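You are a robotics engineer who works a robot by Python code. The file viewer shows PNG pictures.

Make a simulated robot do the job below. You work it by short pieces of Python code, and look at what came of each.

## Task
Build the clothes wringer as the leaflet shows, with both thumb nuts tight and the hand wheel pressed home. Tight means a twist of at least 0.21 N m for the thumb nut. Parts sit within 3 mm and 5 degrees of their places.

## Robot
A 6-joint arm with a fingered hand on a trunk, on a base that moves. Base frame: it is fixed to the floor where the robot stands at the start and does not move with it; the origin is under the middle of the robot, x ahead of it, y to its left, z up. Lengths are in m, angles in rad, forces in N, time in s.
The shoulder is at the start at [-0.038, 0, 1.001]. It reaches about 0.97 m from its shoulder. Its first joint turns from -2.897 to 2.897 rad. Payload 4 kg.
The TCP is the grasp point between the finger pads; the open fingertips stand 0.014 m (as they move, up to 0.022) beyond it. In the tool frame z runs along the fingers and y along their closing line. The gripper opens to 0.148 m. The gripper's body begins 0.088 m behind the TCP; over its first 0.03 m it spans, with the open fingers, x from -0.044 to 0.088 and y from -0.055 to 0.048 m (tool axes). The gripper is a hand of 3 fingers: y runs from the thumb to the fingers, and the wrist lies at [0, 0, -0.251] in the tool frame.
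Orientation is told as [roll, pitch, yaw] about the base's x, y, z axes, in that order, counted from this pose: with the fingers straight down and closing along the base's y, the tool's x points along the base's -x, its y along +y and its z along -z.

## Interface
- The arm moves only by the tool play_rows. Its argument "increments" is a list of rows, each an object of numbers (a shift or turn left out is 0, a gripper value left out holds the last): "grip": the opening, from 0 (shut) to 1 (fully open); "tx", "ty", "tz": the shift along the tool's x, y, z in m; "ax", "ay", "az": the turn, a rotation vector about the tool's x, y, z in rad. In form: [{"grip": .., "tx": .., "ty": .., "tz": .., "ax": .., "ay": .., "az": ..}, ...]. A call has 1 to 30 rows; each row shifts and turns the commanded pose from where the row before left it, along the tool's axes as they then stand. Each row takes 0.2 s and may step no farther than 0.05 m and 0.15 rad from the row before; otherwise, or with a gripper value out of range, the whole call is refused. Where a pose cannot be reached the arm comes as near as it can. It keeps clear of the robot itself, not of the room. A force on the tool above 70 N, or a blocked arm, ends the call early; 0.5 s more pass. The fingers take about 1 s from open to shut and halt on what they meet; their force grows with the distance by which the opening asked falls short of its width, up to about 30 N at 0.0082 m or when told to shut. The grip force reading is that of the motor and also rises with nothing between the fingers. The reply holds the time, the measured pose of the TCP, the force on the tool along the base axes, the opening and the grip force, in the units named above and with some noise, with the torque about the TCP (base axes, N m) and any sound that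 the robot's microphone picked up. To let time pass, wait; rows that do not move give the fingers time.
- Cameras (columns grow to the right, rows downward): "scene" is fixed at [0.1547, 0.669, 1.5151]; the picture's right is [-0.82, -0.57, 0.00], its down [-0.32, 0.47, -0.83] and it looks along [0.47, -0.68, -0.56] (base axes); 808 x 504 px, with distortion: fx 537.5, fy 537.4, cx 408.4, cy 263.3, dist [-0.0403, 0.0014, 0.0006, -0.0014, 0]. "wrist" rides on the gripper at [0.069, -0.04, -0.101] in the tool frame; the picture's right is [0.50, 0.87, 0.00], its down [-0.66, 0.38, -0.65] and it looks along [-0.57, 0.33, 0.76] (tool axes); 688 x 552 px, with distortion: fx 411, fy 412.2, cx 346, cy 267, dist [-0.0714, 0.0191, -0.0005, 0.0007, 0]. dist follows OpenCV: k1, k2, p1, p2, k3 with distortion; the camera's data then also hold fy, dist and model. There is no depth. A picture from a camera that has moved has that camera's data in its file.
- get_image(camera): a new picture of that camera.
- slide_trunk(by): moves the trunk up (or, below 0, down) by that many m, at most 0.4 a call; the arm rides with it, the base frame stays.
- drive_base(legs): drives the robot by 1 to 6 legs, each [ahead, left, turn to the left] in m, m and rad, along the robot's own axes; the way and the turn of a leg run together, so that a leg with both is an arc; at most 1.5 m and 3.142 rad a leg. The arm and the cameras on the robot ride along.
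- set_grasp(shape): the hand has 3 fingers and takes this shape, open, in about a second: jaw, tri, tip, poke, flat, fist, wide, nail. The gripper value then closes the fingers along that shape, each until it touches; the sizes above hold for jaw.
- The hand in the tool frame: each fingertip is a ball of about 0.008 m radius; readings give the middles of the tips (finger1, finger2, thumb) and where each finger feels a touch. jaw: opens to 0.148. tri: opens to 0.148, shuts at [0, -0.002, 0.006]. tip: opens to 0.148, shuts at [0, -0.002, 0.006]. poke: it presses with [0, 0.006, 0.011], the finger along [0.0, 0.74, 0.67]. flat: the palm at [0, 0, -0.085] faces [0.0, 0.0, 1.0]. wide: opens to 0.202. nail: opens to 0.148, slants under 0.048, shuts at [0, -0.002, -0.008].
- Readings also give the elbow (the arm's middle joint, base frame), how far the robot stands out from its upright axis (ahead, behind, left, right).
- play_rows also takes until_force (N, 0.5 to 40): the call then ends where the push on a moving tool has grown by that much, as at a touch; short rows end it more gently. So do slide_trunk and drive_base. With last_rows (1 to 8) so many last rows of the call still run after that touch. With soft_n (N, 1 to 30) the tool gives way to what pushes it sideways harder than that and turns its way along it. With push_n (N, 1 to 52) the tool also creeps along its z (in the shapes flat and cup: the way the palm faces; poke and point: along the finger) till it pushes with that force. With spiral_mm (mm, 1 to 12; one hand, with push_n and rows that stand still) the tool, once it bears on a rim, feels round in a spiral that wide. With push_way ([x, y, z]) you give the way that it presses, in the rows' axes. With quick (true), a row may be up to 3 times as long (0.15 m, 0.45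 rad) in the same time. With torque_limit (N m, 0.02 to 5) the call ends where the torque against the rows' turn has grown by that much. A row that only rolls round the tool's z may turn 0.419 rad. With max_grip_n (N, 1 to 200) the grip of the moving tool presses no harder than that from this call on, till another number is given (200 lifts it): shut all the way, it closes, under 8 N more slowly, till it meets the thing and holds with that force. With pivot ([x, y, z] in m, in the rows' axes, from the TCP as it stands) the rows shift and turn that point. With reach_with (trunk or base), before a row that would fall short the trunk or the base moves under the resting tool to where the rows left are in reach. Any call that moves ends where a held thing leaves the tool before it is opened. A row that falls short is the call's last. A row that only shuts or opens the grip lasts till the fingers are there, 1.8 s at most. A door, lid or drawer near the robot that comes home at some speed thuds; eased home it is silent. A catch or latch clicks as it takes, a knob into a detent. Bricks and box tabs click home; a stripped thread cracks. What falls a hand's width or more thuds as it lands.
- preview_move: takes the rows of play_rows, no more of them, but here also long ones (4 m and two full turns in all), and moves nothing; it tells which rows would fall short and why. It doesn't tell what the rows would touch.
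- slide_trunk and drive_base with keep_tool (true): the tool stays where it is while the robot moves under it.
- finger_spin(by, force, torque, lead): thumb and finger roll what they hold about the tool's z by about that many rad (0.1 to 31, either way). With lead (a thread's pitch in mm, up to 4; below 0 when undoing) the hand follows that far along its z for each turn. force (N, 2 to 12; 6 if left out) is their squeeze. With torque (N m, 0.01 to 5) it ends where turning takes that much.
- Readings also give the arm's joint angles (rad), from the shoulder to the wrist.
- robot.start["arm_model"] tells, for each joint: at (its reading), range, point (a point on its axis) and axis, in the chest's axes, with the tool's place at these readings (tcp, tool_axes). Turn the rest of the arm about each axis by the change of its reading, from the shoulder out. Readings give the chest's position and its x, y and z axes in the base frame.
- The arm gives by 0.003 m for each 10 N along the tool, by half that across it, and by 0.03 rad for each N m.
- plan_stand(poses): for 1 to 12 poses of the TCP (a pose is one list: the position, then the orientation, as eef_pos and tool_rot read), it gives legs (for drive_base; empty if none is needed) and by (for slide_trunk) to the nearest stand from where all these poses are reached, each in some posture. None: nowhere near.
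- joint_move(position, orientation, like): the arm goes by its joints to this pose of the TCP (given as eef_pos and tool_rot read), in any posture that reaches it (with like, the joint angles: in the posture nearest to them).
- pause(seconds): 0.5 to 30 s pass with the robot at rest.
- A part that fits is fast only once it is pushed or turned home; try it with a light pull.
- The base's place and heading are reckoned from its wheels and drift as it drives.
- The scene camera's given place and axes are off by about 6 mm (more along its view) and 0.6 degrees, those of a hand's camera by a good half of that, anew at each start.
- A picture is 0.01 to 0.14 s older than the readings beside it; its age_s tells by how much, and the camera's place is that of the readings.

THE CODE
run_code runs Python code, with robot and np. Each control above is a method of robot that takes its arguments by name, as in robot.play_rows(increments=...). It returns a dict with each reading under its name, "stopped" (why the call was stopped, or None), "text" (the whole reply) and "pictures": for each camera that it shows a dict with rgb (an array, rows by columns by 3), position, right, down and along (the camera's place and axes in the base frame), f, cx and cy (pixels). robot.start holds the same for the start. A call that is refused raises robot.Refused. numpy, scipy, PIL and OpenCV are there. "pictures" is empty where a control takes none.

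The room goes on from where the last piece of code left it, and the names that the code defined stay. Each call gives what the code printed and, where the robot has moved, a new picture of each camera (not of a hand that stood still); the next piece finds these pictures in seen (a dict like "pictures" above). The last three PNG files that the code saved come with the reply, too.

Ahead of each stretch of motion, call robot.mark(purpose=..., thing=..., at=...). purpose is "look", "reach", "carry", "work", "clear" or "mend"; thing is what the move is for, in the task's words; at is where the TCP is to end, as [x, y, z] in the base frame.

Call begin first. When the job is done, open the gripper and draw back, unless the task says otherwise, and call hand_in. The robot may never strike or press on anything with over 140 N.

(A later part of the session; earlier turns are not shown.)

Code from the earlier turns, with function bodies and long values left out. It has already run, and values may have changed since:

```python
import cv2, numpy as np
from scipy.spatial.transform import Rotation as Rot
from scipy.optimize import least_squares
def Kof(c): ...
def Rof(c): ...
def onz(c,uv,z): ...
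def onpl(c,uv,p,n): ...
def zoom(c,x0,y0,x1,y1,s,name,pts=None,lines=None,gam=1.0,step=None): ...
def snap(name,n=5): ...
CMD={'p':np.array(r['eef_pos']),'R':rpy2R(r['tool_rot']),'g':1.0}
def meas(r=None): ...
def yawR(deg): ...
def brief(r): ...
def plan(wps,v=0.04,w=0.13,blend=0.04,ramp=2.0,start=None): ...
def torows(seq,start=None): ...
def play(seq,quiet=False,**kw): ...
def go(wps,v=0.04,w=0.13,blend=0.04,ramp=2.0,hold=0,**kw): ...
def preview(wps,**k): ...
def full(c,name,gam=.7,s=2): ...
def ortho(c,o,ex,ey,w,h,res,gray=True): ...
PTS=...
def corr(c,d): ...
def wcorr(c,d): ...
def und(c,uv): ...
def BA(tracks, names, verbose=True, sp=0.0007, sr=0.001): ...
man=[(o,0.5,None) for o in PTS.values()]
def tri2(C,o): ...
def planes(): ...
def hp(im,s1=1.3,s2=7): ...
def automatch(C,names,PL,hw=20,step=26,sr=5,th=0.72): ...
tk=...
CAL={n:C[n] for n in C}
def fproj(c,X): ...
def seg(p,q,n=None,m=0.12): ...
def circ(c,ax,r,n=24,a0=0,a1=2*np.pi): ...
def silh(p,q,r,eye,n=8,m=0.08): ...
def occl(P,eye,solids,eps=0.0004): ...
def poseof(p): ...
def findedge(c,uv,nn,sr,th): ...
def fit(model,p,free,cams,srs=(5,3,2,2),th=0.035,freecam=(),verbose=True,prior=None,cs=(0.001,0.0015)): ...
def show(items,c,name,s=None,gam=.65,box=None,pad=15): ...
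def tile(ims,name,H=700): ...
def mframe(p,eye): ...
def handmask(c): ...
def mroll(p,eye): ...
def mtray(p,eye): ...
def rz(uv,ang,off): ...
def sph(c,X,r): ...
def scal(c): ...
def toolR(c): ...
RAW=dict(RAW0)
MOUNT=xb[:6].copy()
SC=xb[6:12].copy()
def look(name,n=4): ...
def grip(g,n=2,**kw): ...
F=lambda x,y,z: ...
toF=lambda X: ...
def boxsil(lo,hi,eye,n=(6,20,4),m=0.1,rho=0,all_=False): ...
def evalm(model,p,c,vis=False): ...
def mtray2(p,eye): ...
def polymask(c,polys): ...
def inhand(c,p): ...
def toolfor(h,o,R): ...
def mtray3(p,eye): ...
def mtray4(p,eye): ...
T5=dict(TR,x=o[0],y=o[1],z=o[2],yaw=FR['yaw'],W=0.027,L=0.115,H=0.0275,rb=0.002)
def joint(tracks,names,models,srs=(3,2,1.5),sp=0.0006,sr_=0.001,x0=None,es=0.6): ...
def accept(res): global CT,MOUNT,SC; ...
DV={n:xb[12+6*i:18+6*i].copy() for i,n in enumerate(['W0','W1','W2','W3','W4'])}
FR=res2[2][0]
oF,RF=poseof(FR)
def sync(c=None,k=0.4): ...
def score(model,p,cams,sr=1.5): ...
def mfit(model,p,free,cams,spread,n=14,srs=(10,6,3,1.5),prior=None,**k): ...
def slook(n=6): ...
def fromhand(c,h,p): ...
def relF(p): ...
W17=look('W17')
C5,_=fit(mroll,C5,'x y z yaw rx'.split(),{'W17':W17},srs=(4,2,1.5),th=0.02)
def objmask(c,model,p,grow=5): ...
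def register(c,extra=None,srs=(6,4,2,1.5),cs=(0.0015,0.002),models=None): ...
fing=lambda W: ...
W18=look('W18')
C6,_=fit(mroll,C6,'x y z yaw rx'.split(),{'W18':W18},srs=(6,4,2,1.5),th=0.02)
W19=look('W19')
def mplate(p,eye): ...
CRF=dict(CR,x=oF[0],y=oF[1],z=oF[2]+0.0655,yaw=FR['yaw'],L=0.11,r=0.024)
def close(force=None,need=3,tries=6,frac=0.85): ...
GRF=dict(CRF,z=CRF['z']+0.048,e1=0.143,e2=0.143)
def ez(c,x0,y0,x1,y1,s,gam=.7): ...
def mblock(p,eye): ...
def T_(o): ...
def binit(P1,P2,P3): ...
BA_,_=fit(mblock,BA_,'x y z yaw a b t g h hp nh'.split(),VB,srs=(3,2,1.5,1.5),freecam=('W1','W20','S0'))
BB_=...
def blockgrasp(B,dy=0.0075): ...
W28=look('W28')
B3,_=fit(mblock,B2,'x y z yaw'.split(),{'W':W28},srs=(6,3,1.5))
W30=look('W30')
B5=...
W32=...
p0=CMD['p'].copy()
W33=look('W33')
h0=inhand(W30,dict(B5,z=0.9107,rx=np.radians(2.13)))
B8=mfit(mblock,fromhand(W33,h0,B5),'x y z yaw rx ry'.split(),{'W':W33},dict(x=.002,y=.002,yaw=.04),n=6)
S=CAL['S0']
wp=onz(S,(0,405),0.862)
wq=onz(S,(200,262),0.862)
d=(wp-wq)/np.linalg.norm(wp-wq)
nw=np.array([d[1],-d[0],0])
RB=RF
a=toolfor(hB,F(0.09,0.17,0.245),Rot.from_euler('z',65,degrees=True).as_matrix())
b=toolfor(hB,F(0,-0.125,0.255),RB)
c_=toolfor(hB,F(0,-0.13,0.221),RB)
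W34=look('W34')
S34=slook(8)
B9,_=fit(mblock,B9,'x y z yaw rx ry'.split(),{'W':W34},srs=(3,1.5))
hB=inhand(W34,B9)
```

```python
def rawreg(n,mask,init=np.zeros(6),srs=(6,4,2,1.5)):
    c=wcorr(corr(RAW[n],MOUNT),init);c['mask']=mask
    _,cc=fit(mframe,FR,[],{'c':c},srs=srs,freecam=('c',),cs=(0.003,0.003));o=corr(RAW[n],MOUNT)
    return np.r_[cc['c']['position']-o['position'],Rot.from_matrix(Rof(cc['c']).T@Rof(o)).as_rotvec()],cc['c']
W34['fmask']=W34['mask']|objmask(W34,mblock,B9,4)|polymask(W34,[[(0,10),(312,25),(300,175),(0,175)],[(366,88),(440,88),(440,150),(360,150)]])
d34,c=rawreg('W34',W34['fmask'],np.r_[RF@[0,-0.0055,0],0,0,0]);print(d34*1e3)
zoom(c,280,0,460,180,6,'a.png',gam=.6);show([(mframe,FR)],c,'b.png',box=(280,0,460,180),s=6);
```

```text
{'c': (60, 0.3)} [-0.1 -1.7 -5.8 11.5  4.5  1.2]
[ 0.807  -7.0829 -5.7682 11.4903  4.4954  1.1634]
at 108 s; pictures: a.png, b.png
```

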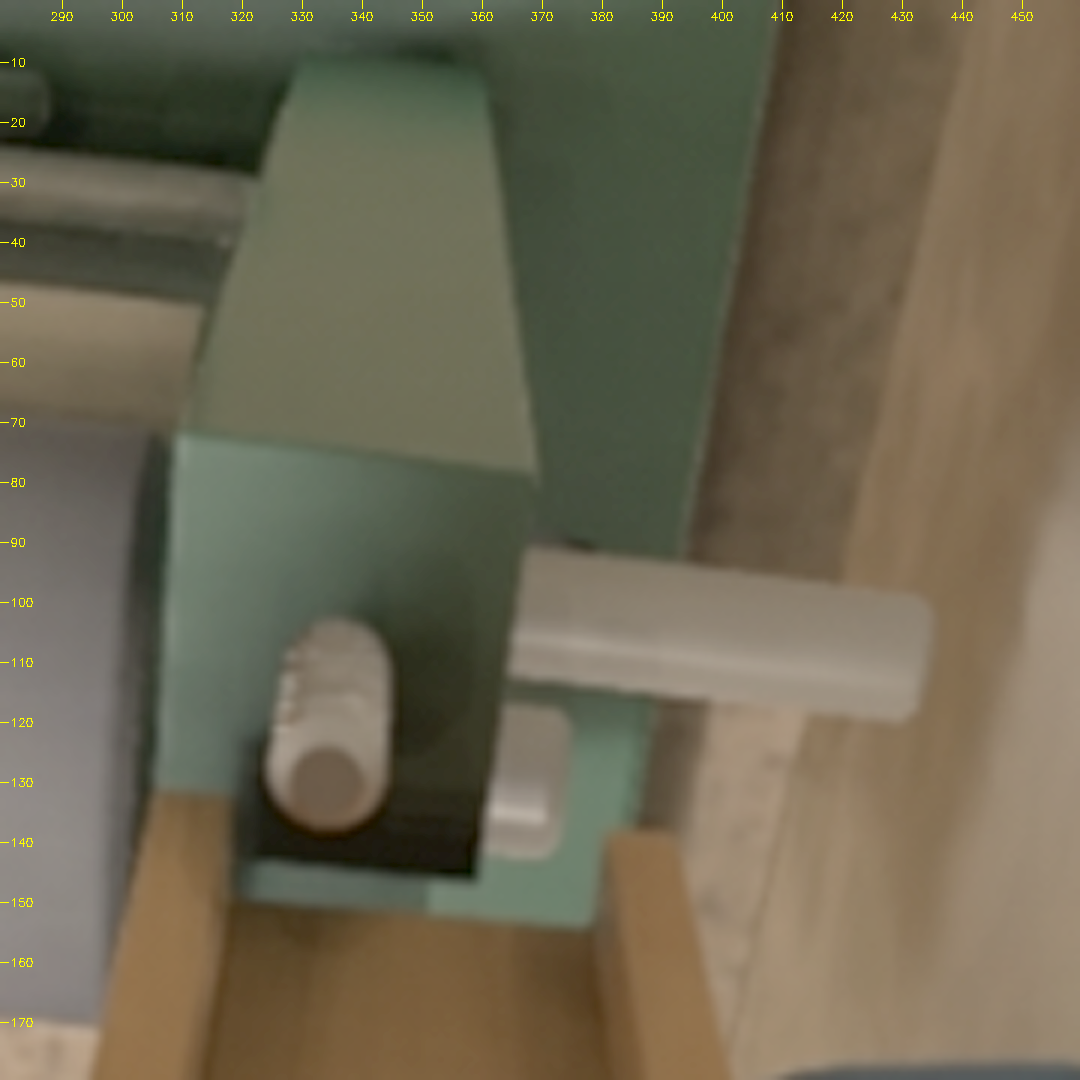

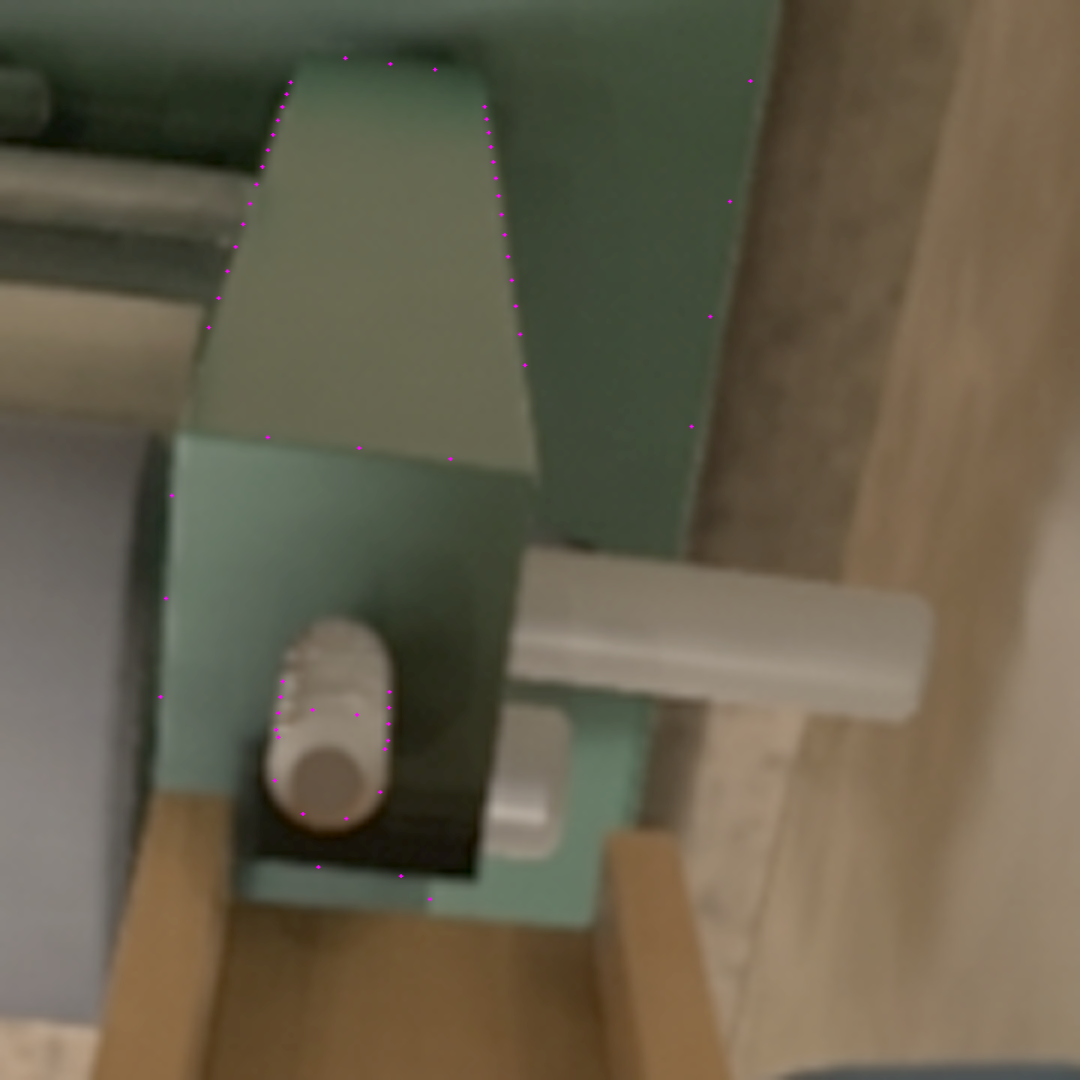

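```python
def mframe(p,eye):
    La,Lb,Ai,Ao,B,H,Sw,Hw,Sn,Hn,Bs,Hs,rs=[p[k] for k in 'La Lb Ai Ao B H Sw Hw Sn Hn Bs Hs rs'.split()]
    E=[];S=[('b',(-Lb,-La,-0.012),(Lb,La,0))]
    for k in(1,-1):
        E+=[seg((k*Lb,-La,0),(k*Lb,La,0),24,.03),seg((-Lb,k*La,0),(Lb,k*La,0),12,.05)]
        prof=[(-B,0),(-B,H),(-Sw,H),(-Sw,Hw),(-Sn,Hw),(-Sn,Hn),(Sn,Hn),(Sn,Hw),(Sw,Hw),(Sw,H),(B,H),(B,0)];ns=[14,7,7,2,6,2,6,2,7,7,14,8]
        for i,(a,b) in enumerate(zip(prof,prof[1:]+prof[:1])):
            for A in(Ai,Ao): E.append(seg((a[0],k*A,a[1]),(b[0],k*A,b[1]),ns[i],.3 if ns[i]==2 else .12))
            E.append(seg((a[0],k*Ai,a[1]),(a[0],k*Ao,a[1]),7 if a[1]==H else 3,.15 if a[1]==H else .25))
        y0,y1=sorted((k*Ai,k*Ao))
        S+=[('b',(-B,y0,-.01),(B,y1,Hn)),('b',(-B,y0,-.01),(-Sn,y1,Hw)),('b',(Sn,y0,-.01),(B,y1,Hw)),('b',(-B,y0,-.01),(-Sw,y1,H)),('b',(Sw,y0,-.01),(B,y1,H))]
        a=(-k*Bs,k*(Ai+Ao)/2,H);b=(-k*Bs,k*(Ai+Ao)/2,H+Hs);E+=silh(a,b,rs,eye,4,.25)+[circ(b,(0,0,1),rs,8)];S.append(('c',a,b,rs))
    return E,S
KEEP=dict(MOUNT=MOUNT.copy(),SC=SC.copy(),FR=dict(FR),DV=dict(DV))
W34['fmask']=W34['mask']|objmask(W34,mblock,B9,3)|polymask(W34,[[(0,20),(316,28),(302,70),(298,175),(0,175)],[(372,88),(440,88),(440,150),(366,150)]])
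hm34=W34['mask'];W34['mask']=W34['fmask']
W17['mask']=fing(W17)|objmask(W17,mroll,C5);W18['mask']=fing(W18)|objmask(W18,mroll,C6)|polymask(W18,[[(150,330),(310,0),(340,0),(170,340)]])
hm06=W19['mask'];W19['mask']=hm06|objmask(W19,mroll,CRF)|polymask(W19,[[(250,235),(365,0),(400,0),(265,240)]])
DV['W34']=d34
vn=['S0','W0','W1','W2','W3','W4','W8','W11','W12','W17','W18','W19','W34']
res3=joint(man+tk,vn,[[mframe,dict(FR,rx=0,ry=0),'x y z yaw La Lb Ai Ao B H Sw Hw Sn Hn Bs Hs'.split(),vn]],srs=(3,1.5,1.5),sp=0.001,sr_=0.002)
```

```text
mount [ 1.55 -1.25 -0.07  9.7  -3.69 -2.31] sd [0.5 1.3 1.5 0.8 1.3 1.4] scene [  0.8  -11.42  -1.88 -17.13   4.6   -3.51] table 0.8625915790310206
W0 [ 2.   -0.26  2.71  8.48  0.63 -1.26] [(191, 0.26)]
W1 [ 1.66 -0.66 -0.46  9.03 -1.98 -2.02] [(235, 0.32)]
W2 [ 0.58 -1.02  1.38  1.19 -0.99 -1.04] [(398, 0.21)]
W3 [ 0.45 -1.27  3.84  0.67  2.18  1.93] [(278, 0.23)]
W4 [-0.92  1.09  2.25 -1.61 -1.45 -0.83] [(67, 0.31)]
W8 [-0.37  0.75 -0.27  2.66 -0.49 -0.46] [(36, 0.15)]
W11 [ 0.05  0.21 -0.85  1.63  1.77 -0.27] [(22, 0.14)]
W12 [ 0.42  0.01 -1.44  1.5  -0.05 -0.85] [(109, 0.17)]
W17 [ 0.32 -0.1  -1.54  0.7   3.47  0.9 ] [(40, 0.14)]
W18 [-1.45  2.24  1.05  2.81  2.4   1.32] [(42, 0.2)]
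W19 [-0.25  0.34 -0.06  1.03 -1.28  0.52] [(200, 0.18)]
W34 [-0.56 -1.52 -4.12  8.88  6.55  1.1 ] [(74, 0.36)]
x=0.6783±0.5, y=-0.2450±0.5, z=0.8780±2.0, yaw=9.61°, La=0.1691±0.3, Lb=0.0744±0.1, Ai=0.1185±0.2, Ao=0.1381±0.2, B=0.0398±0.1, H=0.1723±0.3, Sw=0.0157±0.0, Hw=0.1135±0.2, Sn=0.0067±0.0, Hn=0.0601±0.2, Bs=0.0279±0.1, Hs=0.0160±0.2
at 108 s; pictures: none, as the robot has not moved
```

```python
def joint(tracks,names,models,srs=(3,2,1.5),sp=0.0006,sr_=0.001,es=0.6):
    wn=[n for n in names if n[0]=='W'];nb=12+6*len(wn)
    obs={n:[] for n in names}
    for j,(o,s,pl) in enumerate(tracks):
        for n,uv in o.items():
            if n in obs: obs[n].append((j,und(RAW[n],uv)[0],s))
    O={n:(np.array([a[0] for a in v],int),np.array([a[1] for a in v]),np.array([a[2] for a in v])) for n,v in obs.items() if v};N=len(tracks)
    tb=np.array([j for j,t in enumerate(tracks) if t[2]=='table'],int)
    def unpack(x):
        C={}
        for n in names:
            C[n]=corr(RAW[n],x[6:12]) if n[0]=='S' else wcorr(corr(RAW[n],x[:6]),x[12+6*wn.index(n):][:6])
        k=nb;ps=[]
        for mdl,p,fr,vn in models: ps.append(dict(p,**dict(zip(fr,x[k:k+len(fr)]))));k+=len(fr)
        return C,ps
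    x=np.r_[MOUNT,SC,np.concatenate([DV.get(n,np.zeros(6)) for n in wn]),[p[k] for _,p,fr,_ in models for k in fr]];xi=x.copy()
    for sr in srs:
        C,ps=unpack(x);EO=[]
        for mi,((mdl,_,fr,vn),p) in enumerate(zip(models,ps)):
            for n in vn:
                c=dict(C[n])
                if isinstance(vn,dict): c['mask']=vn[n]
                elif 'mask' in CAL[n]: c['mask']=CAL[n]['mask']
                uv,nn,ok=evalm(mdl,p,c,True);i=np.where(ok)[0]
                if len(i)==0: continue
                e,g=findedge(CAL[n],uv[i],nn[i],sr,0.05);EO.append((mdl,len(EO),n,i[g],e[g],nn[i[g]],mi))
        def f(x,det=False):
            C,ps=unpack(x);A=np.zeros((N,3,3));b=np.zeros((N,3));res=[]
            for n,(j,p,s) in O.items():
                d=np.c_[p,np.ones(len(p))]@Rof(C[n]);d/=np.linalg.norm(d,axis=1)[:,None]
                M=(np.eye(3)-d[:,:,None]*d[:,None,:])*((C[n]['f']/s/(1.1 if n[0]=='S' else 0.45))**2)[:,None,None];np.add.at(A,j,M);np.add.at(b,j,M@C[n]['position'])
            X=np.linalg.solve(A+1e-9*np.eye(3),b[...,None])[...,0]
            for n,(j,p,s) in O.items():
                Y=(X[j]-C[n]['position'])@Rof(C[n]).T;res.append(((Y[:,:2]/Y[:,2:]-p)*C[n]['f']/s[:,None]).ravel())
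            o,R=poseof(ps[0]);hh=(X[tb]-o)@R[:,2];res.append((hh-hh.mean())/0.001)
            er=[((evalm(mdl,ps[k],C[n])[i]-e)*nn).sum(1) for mdl,_,n,i,e,nn,k in EO]
            if det: return C,ps,X,er,hh.mean()
            res=np.concatenate(res+[e/es for e in er]);k=2*max(1,sr/2)**2;res=np.sign(res)*np.sqrt(k*np.log1p(res**2/k))
            pr=[x[:3]/0.002,x[3:6]/0.005,x[6:9]/0.008,x[9:12]/0.012,(x[nb:]-xi[nb:])/0.02]
            for i,n in enumerate(wn):
                d=x[12+6*i:18+6*i];k=8 if n=='W0' else 1;pr+=[d[:3]/sp/k,d[3:]/sr_/k]
            return np.concatenate([res]+pr)
        s=least_squares(f,x,x_scale=0.001,max_nfev=10);x=s.x
    C,ps,X,er,th_=f(x,True);sd=np.sqrt(np.diag(np.linalg.pinv(s.jac.T@s.jac)))
    print('cost',s.cost,'mount',(x[:6]*1e3).round(2),'sd',(sd[:6]*1e3).round(1),'scene',(x[6:12]*1e3).round(2),'table',th_)
    for i,n in enumerate(wn): print(n,(x[12+6*i:18+6*i]*1e3).round(2),[ (len(e),round(float(np.median(abs(e))),2)) for e,eo in zip(er,EO) if eo[2]==n and len(e)])
    k=nb
    for (mdl,_,fr,vn),p in zip(models,ps):
        print(', '.join(f"{q}={np.degrees(p[q]):.2f}°" if q in('yaw','rx','ry') else f"{q}={p[q]:.4f}±{e*1e3:.1f}" for q,e in zip(fr,sd[k:])));k+=len(fr)
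    return x,C,ps,X,wn
accept(res3)
res4=joint(man+tk,vn,[[mframe,res3[2][0],'x y z yaw rx ry La Lb Ai Ao B H Sw Hw Sn Hn Bs Hs'.split(),vn]],srs=(2,1.5,1.5),sp=0.0008,sr_=0.0012)
for k,x_ in zip(PTS,res4[3]): print(k,x_)
```

```text
cost 513.7902841554381 mount [ 1.76 -0.95 -0.28  1.7  -5.24 -2.52] sd [0.5 1.3 1.5 0.7 1.  1.2] scene [-0.15 -3.01 -1.61 -8.02  5.48 -3.51] table -0.014723129708586708
W0 [ 0.73  0.67  1.64 -2.1   3.15 -0.97] [(191, 0.22)]
W1 [ 0.82  0.06 -0.33 -1.42  0.26 -1.65] [(235, 0.3)]
W2 [-0.09 -0.09  0.3  -0.14 -1.03 -0.86] [(399, 0.19)]
W3 [ 0.44 -0.71  0.91 -0.29  1.43  1.78] [(276, 0.26)]
W4 [-0.49  0.32 -0.49  0.06 -0.96  0.07] [(70, 0.42)]
W8 [-0.18  0.06  0.33  0.46 -0.51 -0.17] [(36, 0.14)]
W11 [ 0.45 -0.15 -0.49  0.3  -0.04 -0.21] [(25, 0.13)]
W12 [ 0.36 -0.36 -0.63  0.05 -1.   -0.7 ] [(108, 0.15)]
W17 [ 0.19 -0.22 -0.46 -0.26  1.57  0.34] [(49, 0.14)]
W18 [-1.01  1.34  1.52  0.53  1.34  0.65] [(46, 0.25)]
W19 [-0.52  0.52  0.31 -0.69 -2.22  0.31] [(201, 0.17)]
W34 [ 0.02 -0.78 -1.03  0.28  0.14  0.41] [(74, 0.28)]
x=0.6798±0.5, y=-0.2477±0.4, z=0.8794±2.0, yaw=9.51°, rx=-0.64°, ry=-0.27°, La=0.1691±0.2, Lb=0.0745±0.1, Ai=0.1184±0.2, Ao=0.1379±0.2, B=0.0399±0.1, H=0.1729±0.2, Sw=0.0157±0.0, Hw=0.1140±0.2, Sn=0.0067±0.0, Hn=0.0604±0.2, Bs=0.0279±0.1, Hs=0.0162±0.2
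red1 [0.5425 0.0886 0.8912]
red2 [0.6792 0.1115 0.8913]
plH [0.8067 0.1698 0.8905]
nut1 [0.8025 0.1087 0.8869]
nut2 [0.8254 0.0182 0.8871]
baseNL [ 0.5801 -0.0941  0.8746]
baseFL [ 0.7255 -0.0695  0.874 ]
baseNR [ 0.6364 -0.4297  0.8778]
studL [ 0.6294 -0.123   1.0675]
studR [ 0.7222 -0.3563  1.0761]
lfBL [0.8609 0.0847 0.8678]
lfBR [ 0.9217 -0.3305  0.868 ]
matc [ 0.5421 -0.0768  0.8696]
at 108 s; pictures: none, as the robot has not moved
```

```python
accept(res4);FR=res4[2][0];oF,RF=poseof(FR);AMID=(FR['Ai']+FR['Ao'])/2
def setpose(p,o,R):
    e=Rot.from_matrix(R).as_euler('xyz');return dict(p,x=o[0],y=o[1],z=o[2],rx=e[0],ry=e[1],yaw=e[2])
CRF=setpose(dict(CRF),F(0,0,0.0664),RF);GRF=setpose(dict(GRF),F(0,0,0.1144),RF)
TRF=setpose(T5,F(0,0,0.0275),RF)
def blockrel(W,B,hm,srs=(3,1.5),extra=None):
    W['mask']=hm
    B,_=fit(mblock,B,'x y z yaw rx ry'.split(),{'W':W},srs=srs,verbose=False);h=inhand(W,B)
    fm=objmask(W,mblock,B,3)|(objmask(W,mroll,CRF,2)|objmask(W,mroll,GRF,2))&~objmask(W,lambda p,e:(None,[s for s in mframe(p,e)[1] if s[0]=='c' or s[2][2]>0.15]),FR,4)
    if extra is not None: fm=fm|extra
    Wr=register(W,fm,srs=(5,3,2,1.5));Br=fromhand(Wr,h,B);print('block in frame',*relF(Br),'in hand',h[0]);return Wr,Br,h
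W34=CAL['W34'];Wr,Br,hB=blockrel(W34,fromhand(W34,hB,B9),hm34)
S34=corr(dict(RAW['S0'],rgb=S34['rgb']),SC)
tile([show([(mblock,Br),(mframe,FR)],S34,None,box=(435,90,505,175)),show([(mblock,Br),(mframe,FR)],Wr,None,box=(230,0,470,320),s=3)],'a.png',960)
# wall
Wc=CAL['W34'];print([toF(onpl(Wc,uv,F(0,0,-0.88),RF[:,2])).round(3) for uv in[(385,262),(398,330),(410,400)]])
zoom(Wc,340,0,560,552,2,'b.png',gam=.6,lines=[fproj(Wc,[F(x_,yy,zz) for x_ in np.linspace(-1.2,0.3,40)]) for yy,zz in[(-0.243,-0.88),(-0.243,0.1)]])
```

```text
{'c': (80, 0.18)} [-0.2 -0.2 -0.4  1.   0.1  0.1]
tool shift (frame mm) [-0.2 -0.1 -0.5]
block in frame [   3.7 -133.2  218. ] [-0.75  3.05  2.02] in hand [ 0.0058 -0.0041 -0.006 ]
[array([-0.848, -0.368, -0.88 ]), array([-1.206, -0.488, -0.88 ]), array([-1.718, -0.652, -0.88 ])]
at 108 s; pictures: a.png, b.png
```

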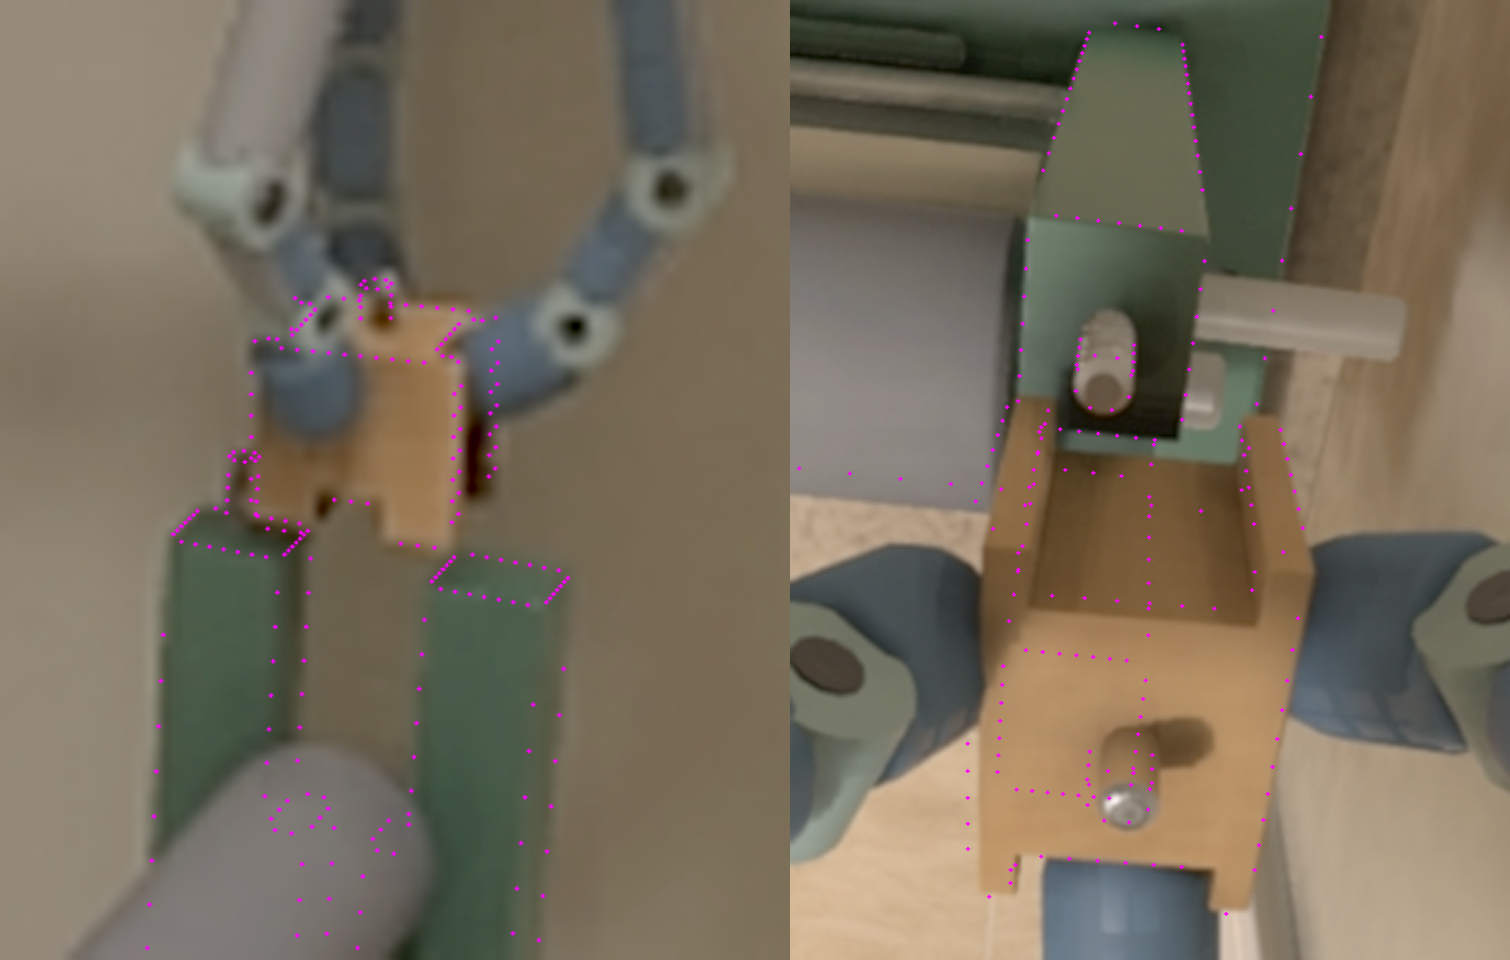

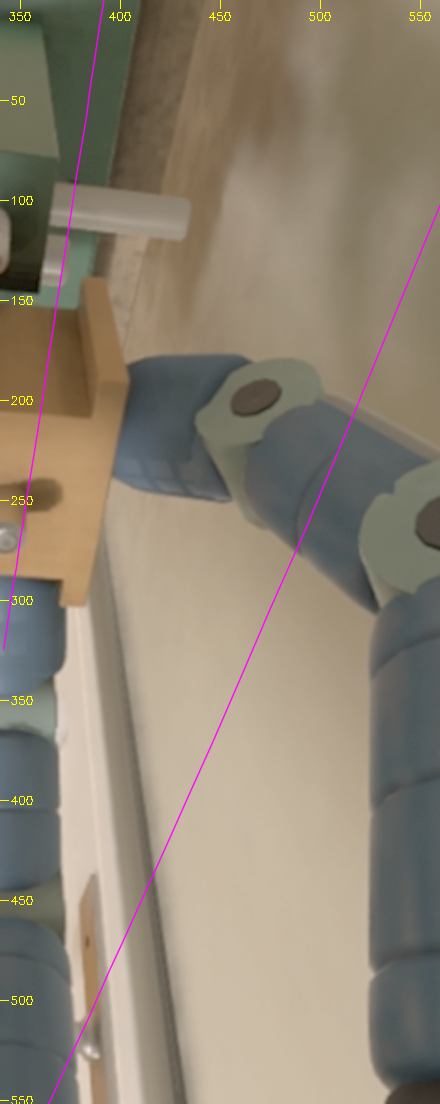

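```python
def blockrel(W,B,hm,extra=None,n=5):
    W['mask']=hm
    B=mfit(mblock,B,'x y z yaw rx ry'.split(),{'W':W},dict(x=.0015,y=.0015,z=.001,yaw=.02),n=n,srs=(7,4,2,1.5));h=inhand(W,B)
    fm=objmask(W,mblock,B,3)|(objmask(W,mroll,CRF,2)|objmask(W,mroll,GRF,2))&~objmask(W,lambda p,e:(None,[s for s in mframe(p,e)[1] if s[0]=='c' or s[2][2]>0.15]),FR,4)
    if extra is not None: fm=fm|extra
    Wr=register(W,fm,srs=(5,3,2,1.5));Br=fromhand(Wr,h,B);print('block in frame',*relF(Br),'in hand',h[0]);return Wr,Br,h
hB0=(np.array([0.004,-0.002,-0.003]),inhand(W33,B8)[1])
Wr,Br,hB=blockrel(W34,fromhand(W34,hB0,B9),hm34,n=8)
tile([show([(mblock,Br),(mframe,FR)],S34,None,box=(435,90,505,175)),show([(mblock,Br),(mframe,FR)],Wr,None,box=(230,0,470,320),s=3)],'a.png',960)
```

```text
score 67.7
x=0.7017±0.1, y=-0.3776±0.0, z=1.0968±0.2, yaw=10.66°±0.17, rx=-0.33°±0.19, ry=0.44°±0.23
   {'W': (81, 0.2)} 

   {'c': (78, 0.19)} [-0.2 -0.2 -0.5  1.1  0.2  0.1]
tool shift (frame mm) [-0.2 -0.1 -0.6]
block in frame [   0.9 -134.2  215.4] [0.38 0.69 1.16] in hand [ 0.0036 -0.002  -0.0035]
at 108 s; pictures: a.png
```

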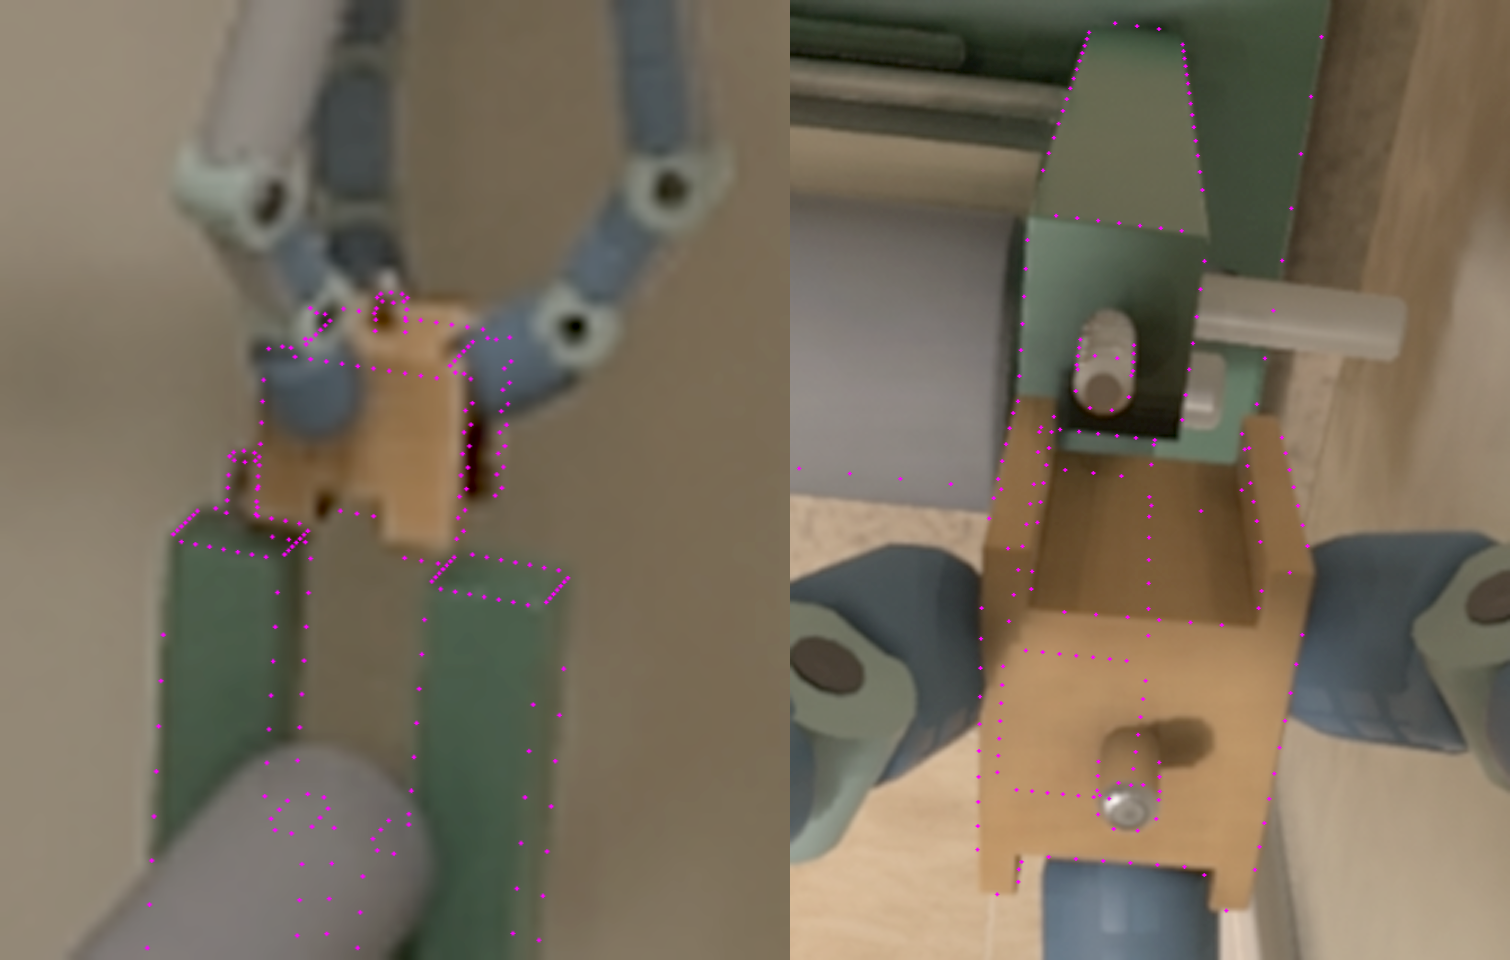

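```python
def recal(n):
    c=wcorr(corr(RAW[n],MOUNT),DV.get(n,np.zeros(6)))
    for k in('position','right','down','along'): CAL[n][k]=c[k]
    return CAL[n]
for n in list(CAL):
    if n[0]=='W' and n not in DV: recal(n)
for B,vs in((BB_,('S0','W1','W2','W3','W26')),(BA_,('S0','W1','W2','W3','W20'))):
    q,_=fit(mblock,dict(B,rx=FR['rx']*0,ry=0),'x y z yaw a b t g h hp rp'.split(),{n:CAL[n] for n in vs},srs=(4,2,1.5,1.5),freecam=vs[1:],cs=(0.0006,0.001))
BA_=q
for W_,B_ in((W28,B3),(W33,B8),(W34,fromhand(W34,hB,B9))):
    W_['mask']=W30['mask'] if W_ is not W28 else W28['mask']
    q=mfit(mblock,dict(B_,rx=B_.get('rx',0),ry=B_.get('ry',0)),'x y z yaw rx ry'.split(),{'W':W_},dict(x=.001,y=.001),n=3,srs=(7,4,2,1.5))
    q,_=fit(mblock,q,'x y z yaw rx ry b t g hp rp'.split(),{'W':W_},srs=(2,1.5));print(inhand(W_,q)[0])
Sm=dict(S34,mask=polymask(S34,[[(455,100),(467,100),(468,127),(464,132),(456,131)],[(476,100),(500,100),(495,124),(476,128)]]))
q,_=fit(mblock,Br,'x z'.split(),{'S':Sm},srs=(3,2,1.5));print(relF(q))
Sm=dict(S34,mask=objmask(S34,mblock,q,1)|objmask(S34,mroll,GRF,1)|objmask(S34,mroll,CRF,1)|polymask(S34,[[(380,175),(445,175),(460,290),(380,290)],[(440,195),(480,195),(480,250),(440,250)]]))
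q2,_=fit(mframe,FR,'x z'.split(),{'S':Sm},srs=(2,1.5));print(relF(q2))
tile([show([(mblock,q),(mframe,q2)],S34,None,box=(435,90,505,175))],'a.png',960)
```

```text
x=0.7730±0.3, y=0.0032±0.3, z=0.9092±0.4, yaw=69.28°±0.13, a=0.0209±0.1, b=0.0150±0.1, t=0.0150±0.1, g=0.0107±0.1, h=0.0375±0.2, hp=0.0093±0.2, rp=0.0030±0.1
   {'S0': (103, 0.14), 'W1': (91, 0.15), 'W2': (104, 0.18), 'W3': (104, 0.17), 'W26': (98, 0.16)} [-0.2  0.3 -0.   0.4  0.4  0.3 -0.2  0.1 -0.1  0.1  0.3  0.1 -0.   0.1 -0.2  0.2  0.2  0.1  0.9 -0.1  0.3 -0.  -0.2  0.1]
x=0.7467±0.4, y=0.0788±0.4, z=0.9088±0.4, yaw=39.57°±0.19, a=0.0209±0.1, b=0.0151±0.1, t=0.0150±0.1, g=0.0106±0.1, h=0.0379±0.2, hp=0.0090±0.2, rp=0.0029±0.1
   {'S0': (105, 0.12), 'W1': (92, 0.17), 'W2': (94, 0.15), 'W3': (100, 0.12), 'W20': (65, 0.35)} [-0.1  0.   0.   0.   0.2  0.  -0.  -0.1 -0.   0.   0.2  0.  -0.   0.2 -0.2  0.3  0.2  0.1  0.4 -0.1  0.5 -0.4 -0.4  0.3]
score 86.2
x=0.7825±0.1, y=-0.0043±0.1, z=0.9100±0.2, yaw=45.52°±0.14, rx=0.03°±0.11, ry=-0.13°±0.19
   {'W': (101, 0.2)} 
x=0.7826±0.1, y=-0.0042±0.3, z=0.9101±0.4, yaw=45.31°±0.12, rx=0.05°±0.12, ry=-0.15°±0.24, b=0.0150±0.1, t=0.0149±0.1, g=0.0108±0.1, hp=0.0093±0.2, rp=0.0030±0.1
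   {'W': (100, 0.12)} 
[-0.0001 -0.0082 -0.004 ]
score 70.1
x=0.7968±0.0, y=-0.0106±0.1, z=0.9797±0.2, yaw=90.20°±0.20, rx=0.30°±0.19, ry=2.34°±0.23
   {'W': (80, 0.2)} 
x=0.7968±0.1, y=-0.0105±0.5, z=0.9798±0.6, yaw=90.30°±0.21, rx=0.29°±0.20, ry=2.32°±0.45, b=0.0150±0.1, t=0.0150±0.1, g=0.0105±0.1, hp=0.0097±0.2, rp=0.0030±0.1
   {'W': (80, 0.18)} 
[ 0.0034 -0.0016 -0.0034]
score 68.0
x=0.7017±0.1, y=-0.3776±0.0, z=1.0968±0.2, yaw=10.64°±0.17, rx=-0.29°±0.19, ry=0.45°±0.23
   {'W': (82, 0.22)} 
x=0.7024±0.4, y=-0.3774±0.1, z=1.0979±0.6, yaw=10.89°±0.17, rx=-0.38°±0.19, ry=-0.16°±0.41, b=0.0150±0.1, t=0.0148±0.1, g=0.0106±0.1, hp=0.0089±0.2, rp=0.0029±0.1
   {'W': (81, 0.13)} 
[ 0.0043 -0.0024 -0.0045]
x=0.7033±0.4, z=1.0994±0.3
   {'S': (49, 0.2)} 
(array([   2.7, -134.5,  218.5]), array([0.38, 0.69, 1.16]))
x=0.6799±0.2, z=0.8800±0.3
   {'S': (112, 0.16)} 
(array([ 0.1, -0. ,  0.6]), array([0., 0., 0.]))
at 108 s; pictures: a.png
```

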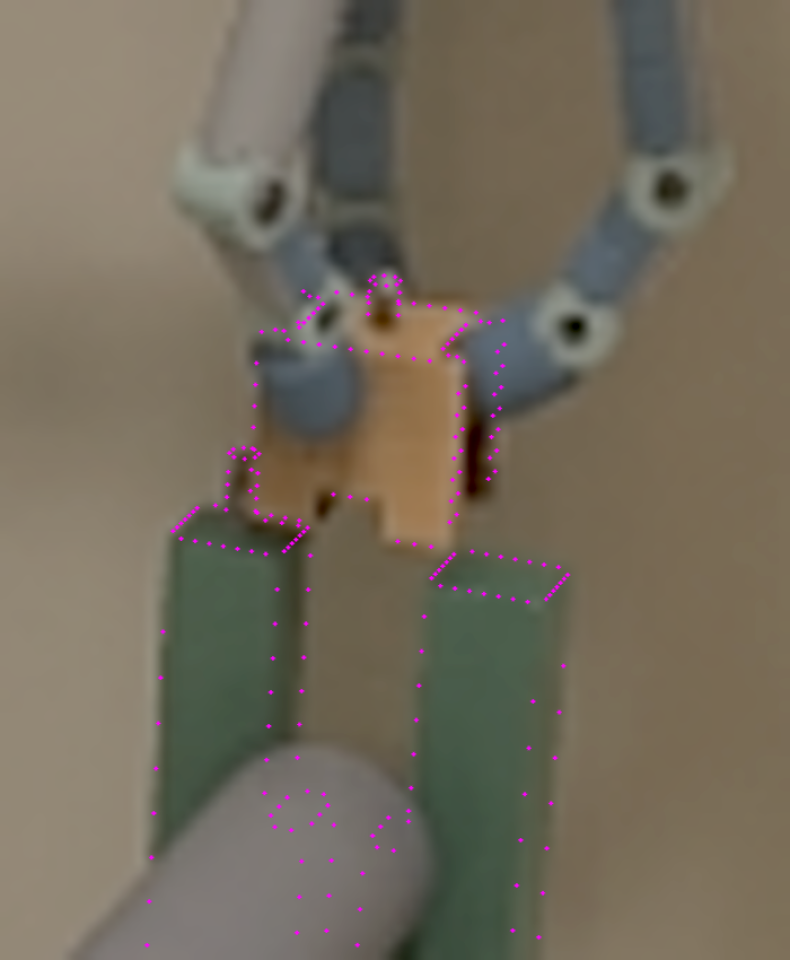

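```python
FR.update(Ai=0.118,Ao=0.138,B=0.04,Sw=0.0159,Bs=0.028,H=0.173);AMID=0.128
Wr,Br,hB=blockrel(W34,fromhand(W34,hB,B9),hm34,n=2)
def correct(Wr,Pr,target_o,target_R,W):
    """move the tool by the rigid motion taking the measured part pose to the target"""
    o,R=poseof(Pr);dR=target_R@R.T;tp=Wr['tool'][0]
    return CMD['p']+(target_o+dR@(tp-o)-tp),dR@CMD['R']
Bx=dict(Br);o,R=poseof(Br);o=F(0.0022,toF(o)[1],0.2178);Bx=setpose(Br,o,R)
r=go([correct(Wr,Bx,F(0,-AMID,0.2145),RF,W34)],v=0.004,w=0.02,hold=1)
W35=look('W35');S35=slook(8)
Wr,Br,hB=blockrel(W35,fromhand(W35,hB,B9),hm34,n=2)
def sceneblock(S,B):
    Sm=dict(S,mask=polymask(S,[[(455,100),(467,100),(468,127),(464,132),(456,131)],[(476,100),(500,100),(495,124),(476,128)]]))
    q,_=fit(mblock,B,'x z'.split(),{'S':Sm},srs=(3,2,1.5),verbose=False);print('scene',relF(q)[0]);return q
q=sceneblock(S35,Br)
tile([show([(mblock,q),(mframe,FR)],S35,None,box=(435,90,505,175)),show([(mblock,Br),(mframe,FR)],Wr,None,box=(230,0,470,320),s=3)],'a.png',960)
```

```text
score 67.8
x=0.7017±0.1, y=-0.3776±0.0, z=1.0968±0.2, yaw=10.63°±0.16, rx=-0.27°±0.19, ry=0.47°±0.23
   {'W': (81, 0.21)} 

   {'c': (80, 0.19)} [ 0.5  0.1  1.1  0.8 -0.   0. ]
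tool shift (frame mm) [0.5 0.1 1. ]
block in frame [   1.6 -134.   217. ] [0.41 0.72 1.13] in hand [ 0.0036 -0.002  -0.0035]
t 109.4 pos [0.6942, -0.373, 1.0909] rpy° [ -0.57   2.64 165.07] F [1.0, 0.2, -0.6] M [-0.05, 0.0, -0.03] open 0.0322 gf 11.8 stop None
    fingertips: [[0.0211, 0.0111, 0.0057], [-0.0135, 0.0084, 0.0028], [-0.0001, -0.0229, 0.0055]] | touch: [[0.0186, 0.007, 0.005], [-0.0095, 0.0045, 0.0034], [0.0024, -0.0178, 0.005]] | joint angles: [0.759, 0.442, 0.0, 1.279, 0.143, 1.274, 1.044] | joints allow a turn about the tool's z of: [1.92, -4.014]
score 70.4
x=0.6981±0.1, y=-0.3722±0.0, z=1.0946±0.2, yaw=9.51°±0.18, rx=-0.88°±0.19, ry=-1.02°±0.23
   {'W': (85, 0.27)} 

   {'c': (83, 0.21)} [ 0.7  0.  -0.1  1.9  0.   0. ]
tool shift (frame mm) [ 0.7  0.1 -0.2]
block in frame [  -0.9 -128.1  213.7] [-0.13 -0.77 -0.01] in hand [ 0.0038 -0.002  -0.0038]
scene [  -0.  -128.3  215.3]
at 109 s; pictures: scene, wrist, a.png
```

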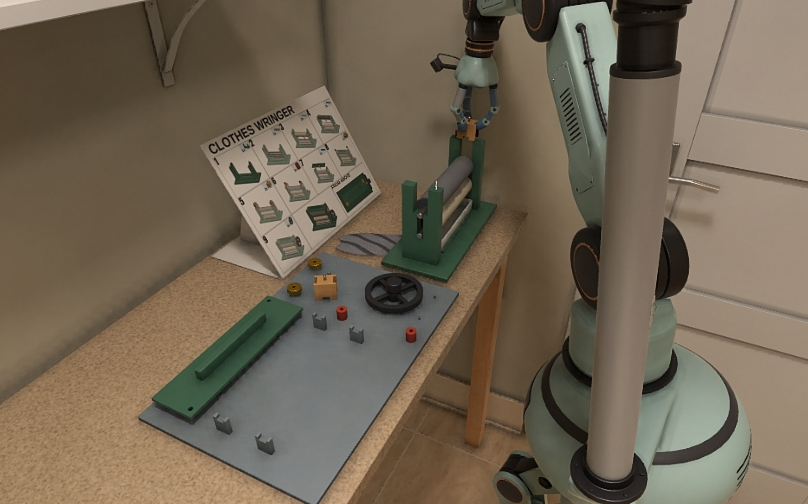

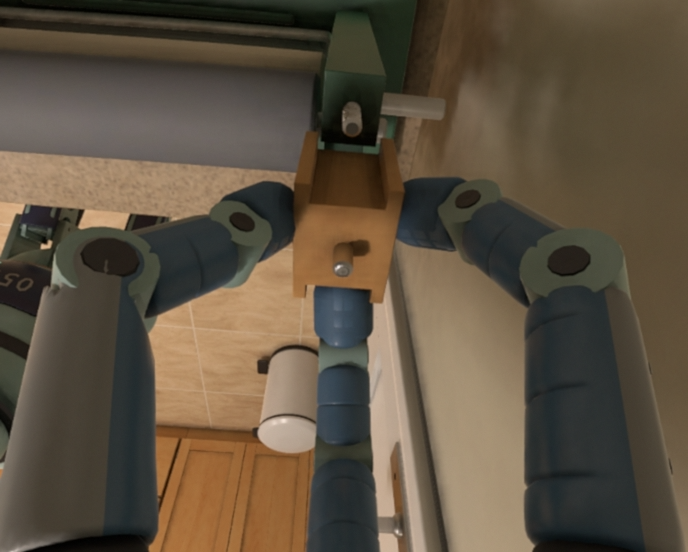

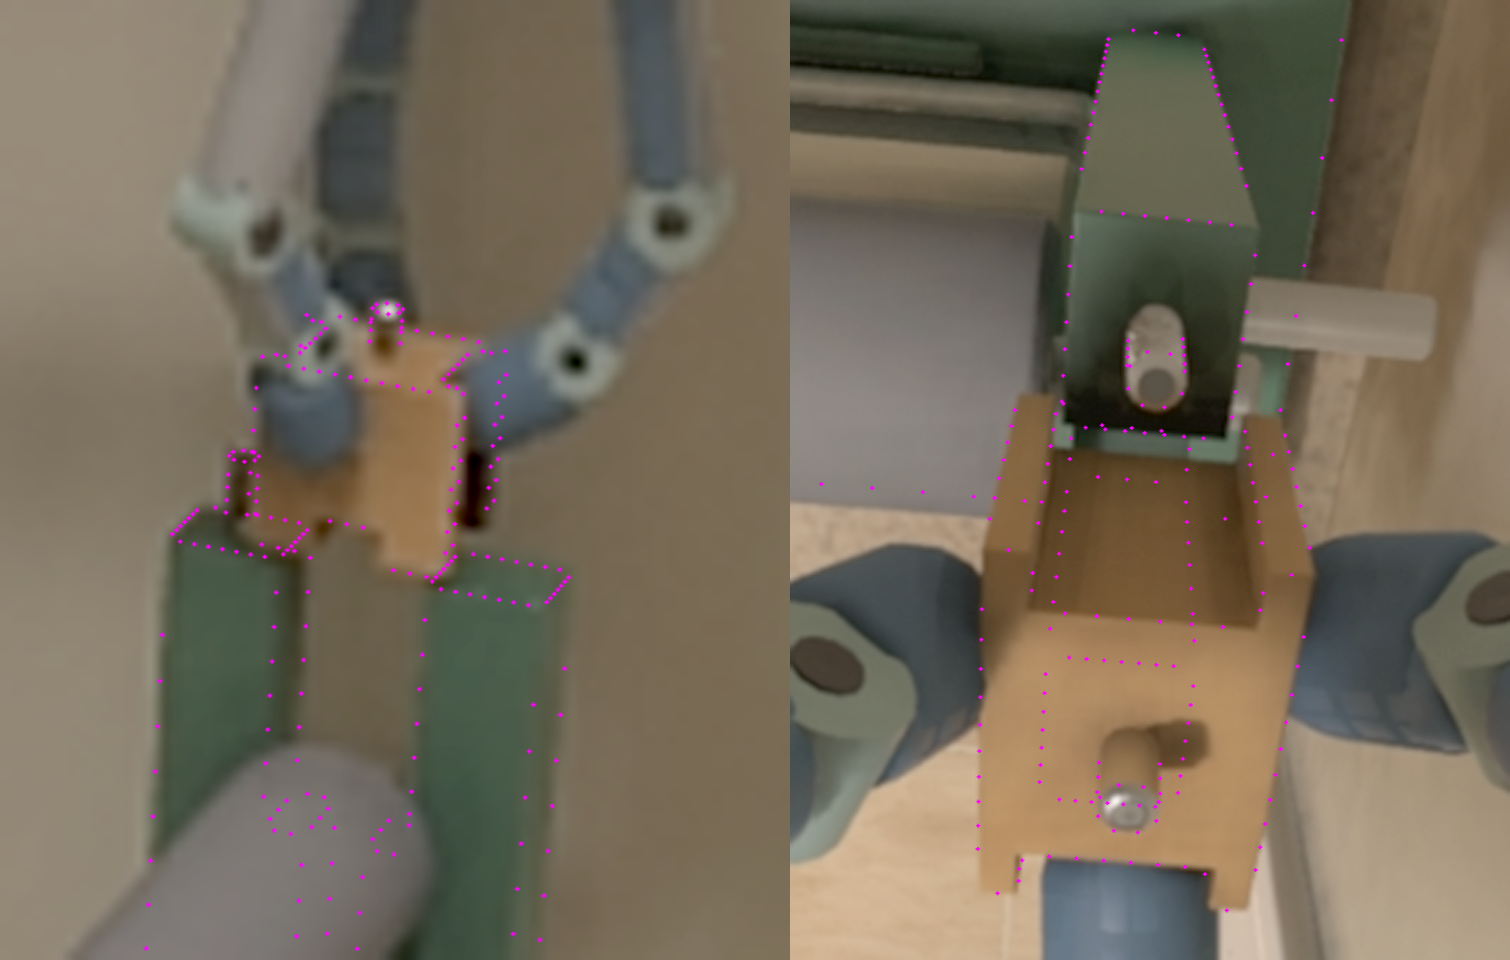

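```python
p0=CMD['p'].copy()
r=go([(p0-RF[:,2]*0.021,None,None)],v=0.003,ramp=0,until_force=2.5)
W36=look('W36');S36=slook(8)
Wr,Br,hB=blockrel(W36,fromhand(W36,hB,B9),hm34,n=2)
tile([show([(mblock,Br),(mframe,FR)],S36,None,box=(435,90,505,175)),show([(mblock,Br),(mframe,FR)],Wr,None,box=(230,0,470,320),s=3)],'a.png',960)
```

```text
t 111.5 pos [0.6938, -0.3729, 1.0718] rpy° [ -0.69   2.81 165.01] F [-0.1, -0.3, 0.2] M [-0.05, 0.0, -0.04] open 0.0324 gf 11.7 stop None
    fingertips: [[0.021, 0.0109, 0.0052], [-0.0147, 0.0075, 0.0024], [-0.0001, -0.0229, 0.0055]] | touch: [[0.0196, 0.0075, 0.005], [-0.0094, 0.0049, 0.0026], [0.0022, -0.0192, 0.0048]] | joint angles: [0.754, 0.454, 0.0, 1.319, 0.145, 1.223, 1.038] | joints allow a turn about the tool's z of: [1.92, -4.014]
score 62.5
x=0.6979±0.1, y=-0.3719±0.0, z=1.0750±0.2, yaw=9.47°±0.18, rx=-1.20°±0.19, ry=-1.00°±0.25
   {'W': (81, 0.25)} 

   {'c': (61, 0.15)} [ 1.2  0.1 -0.  -0.9  0.4 -0. ]
tool shift (frame mm) [ 1.2 -0.2  0. ]
block in frame [  -0.6 -127.8  194.2] [-0.61 -0.7  -0.05] in hand [ 0.0036 -0.0023 -0.0037]
at 112 s; pictures: scene, wrist, a.png
```

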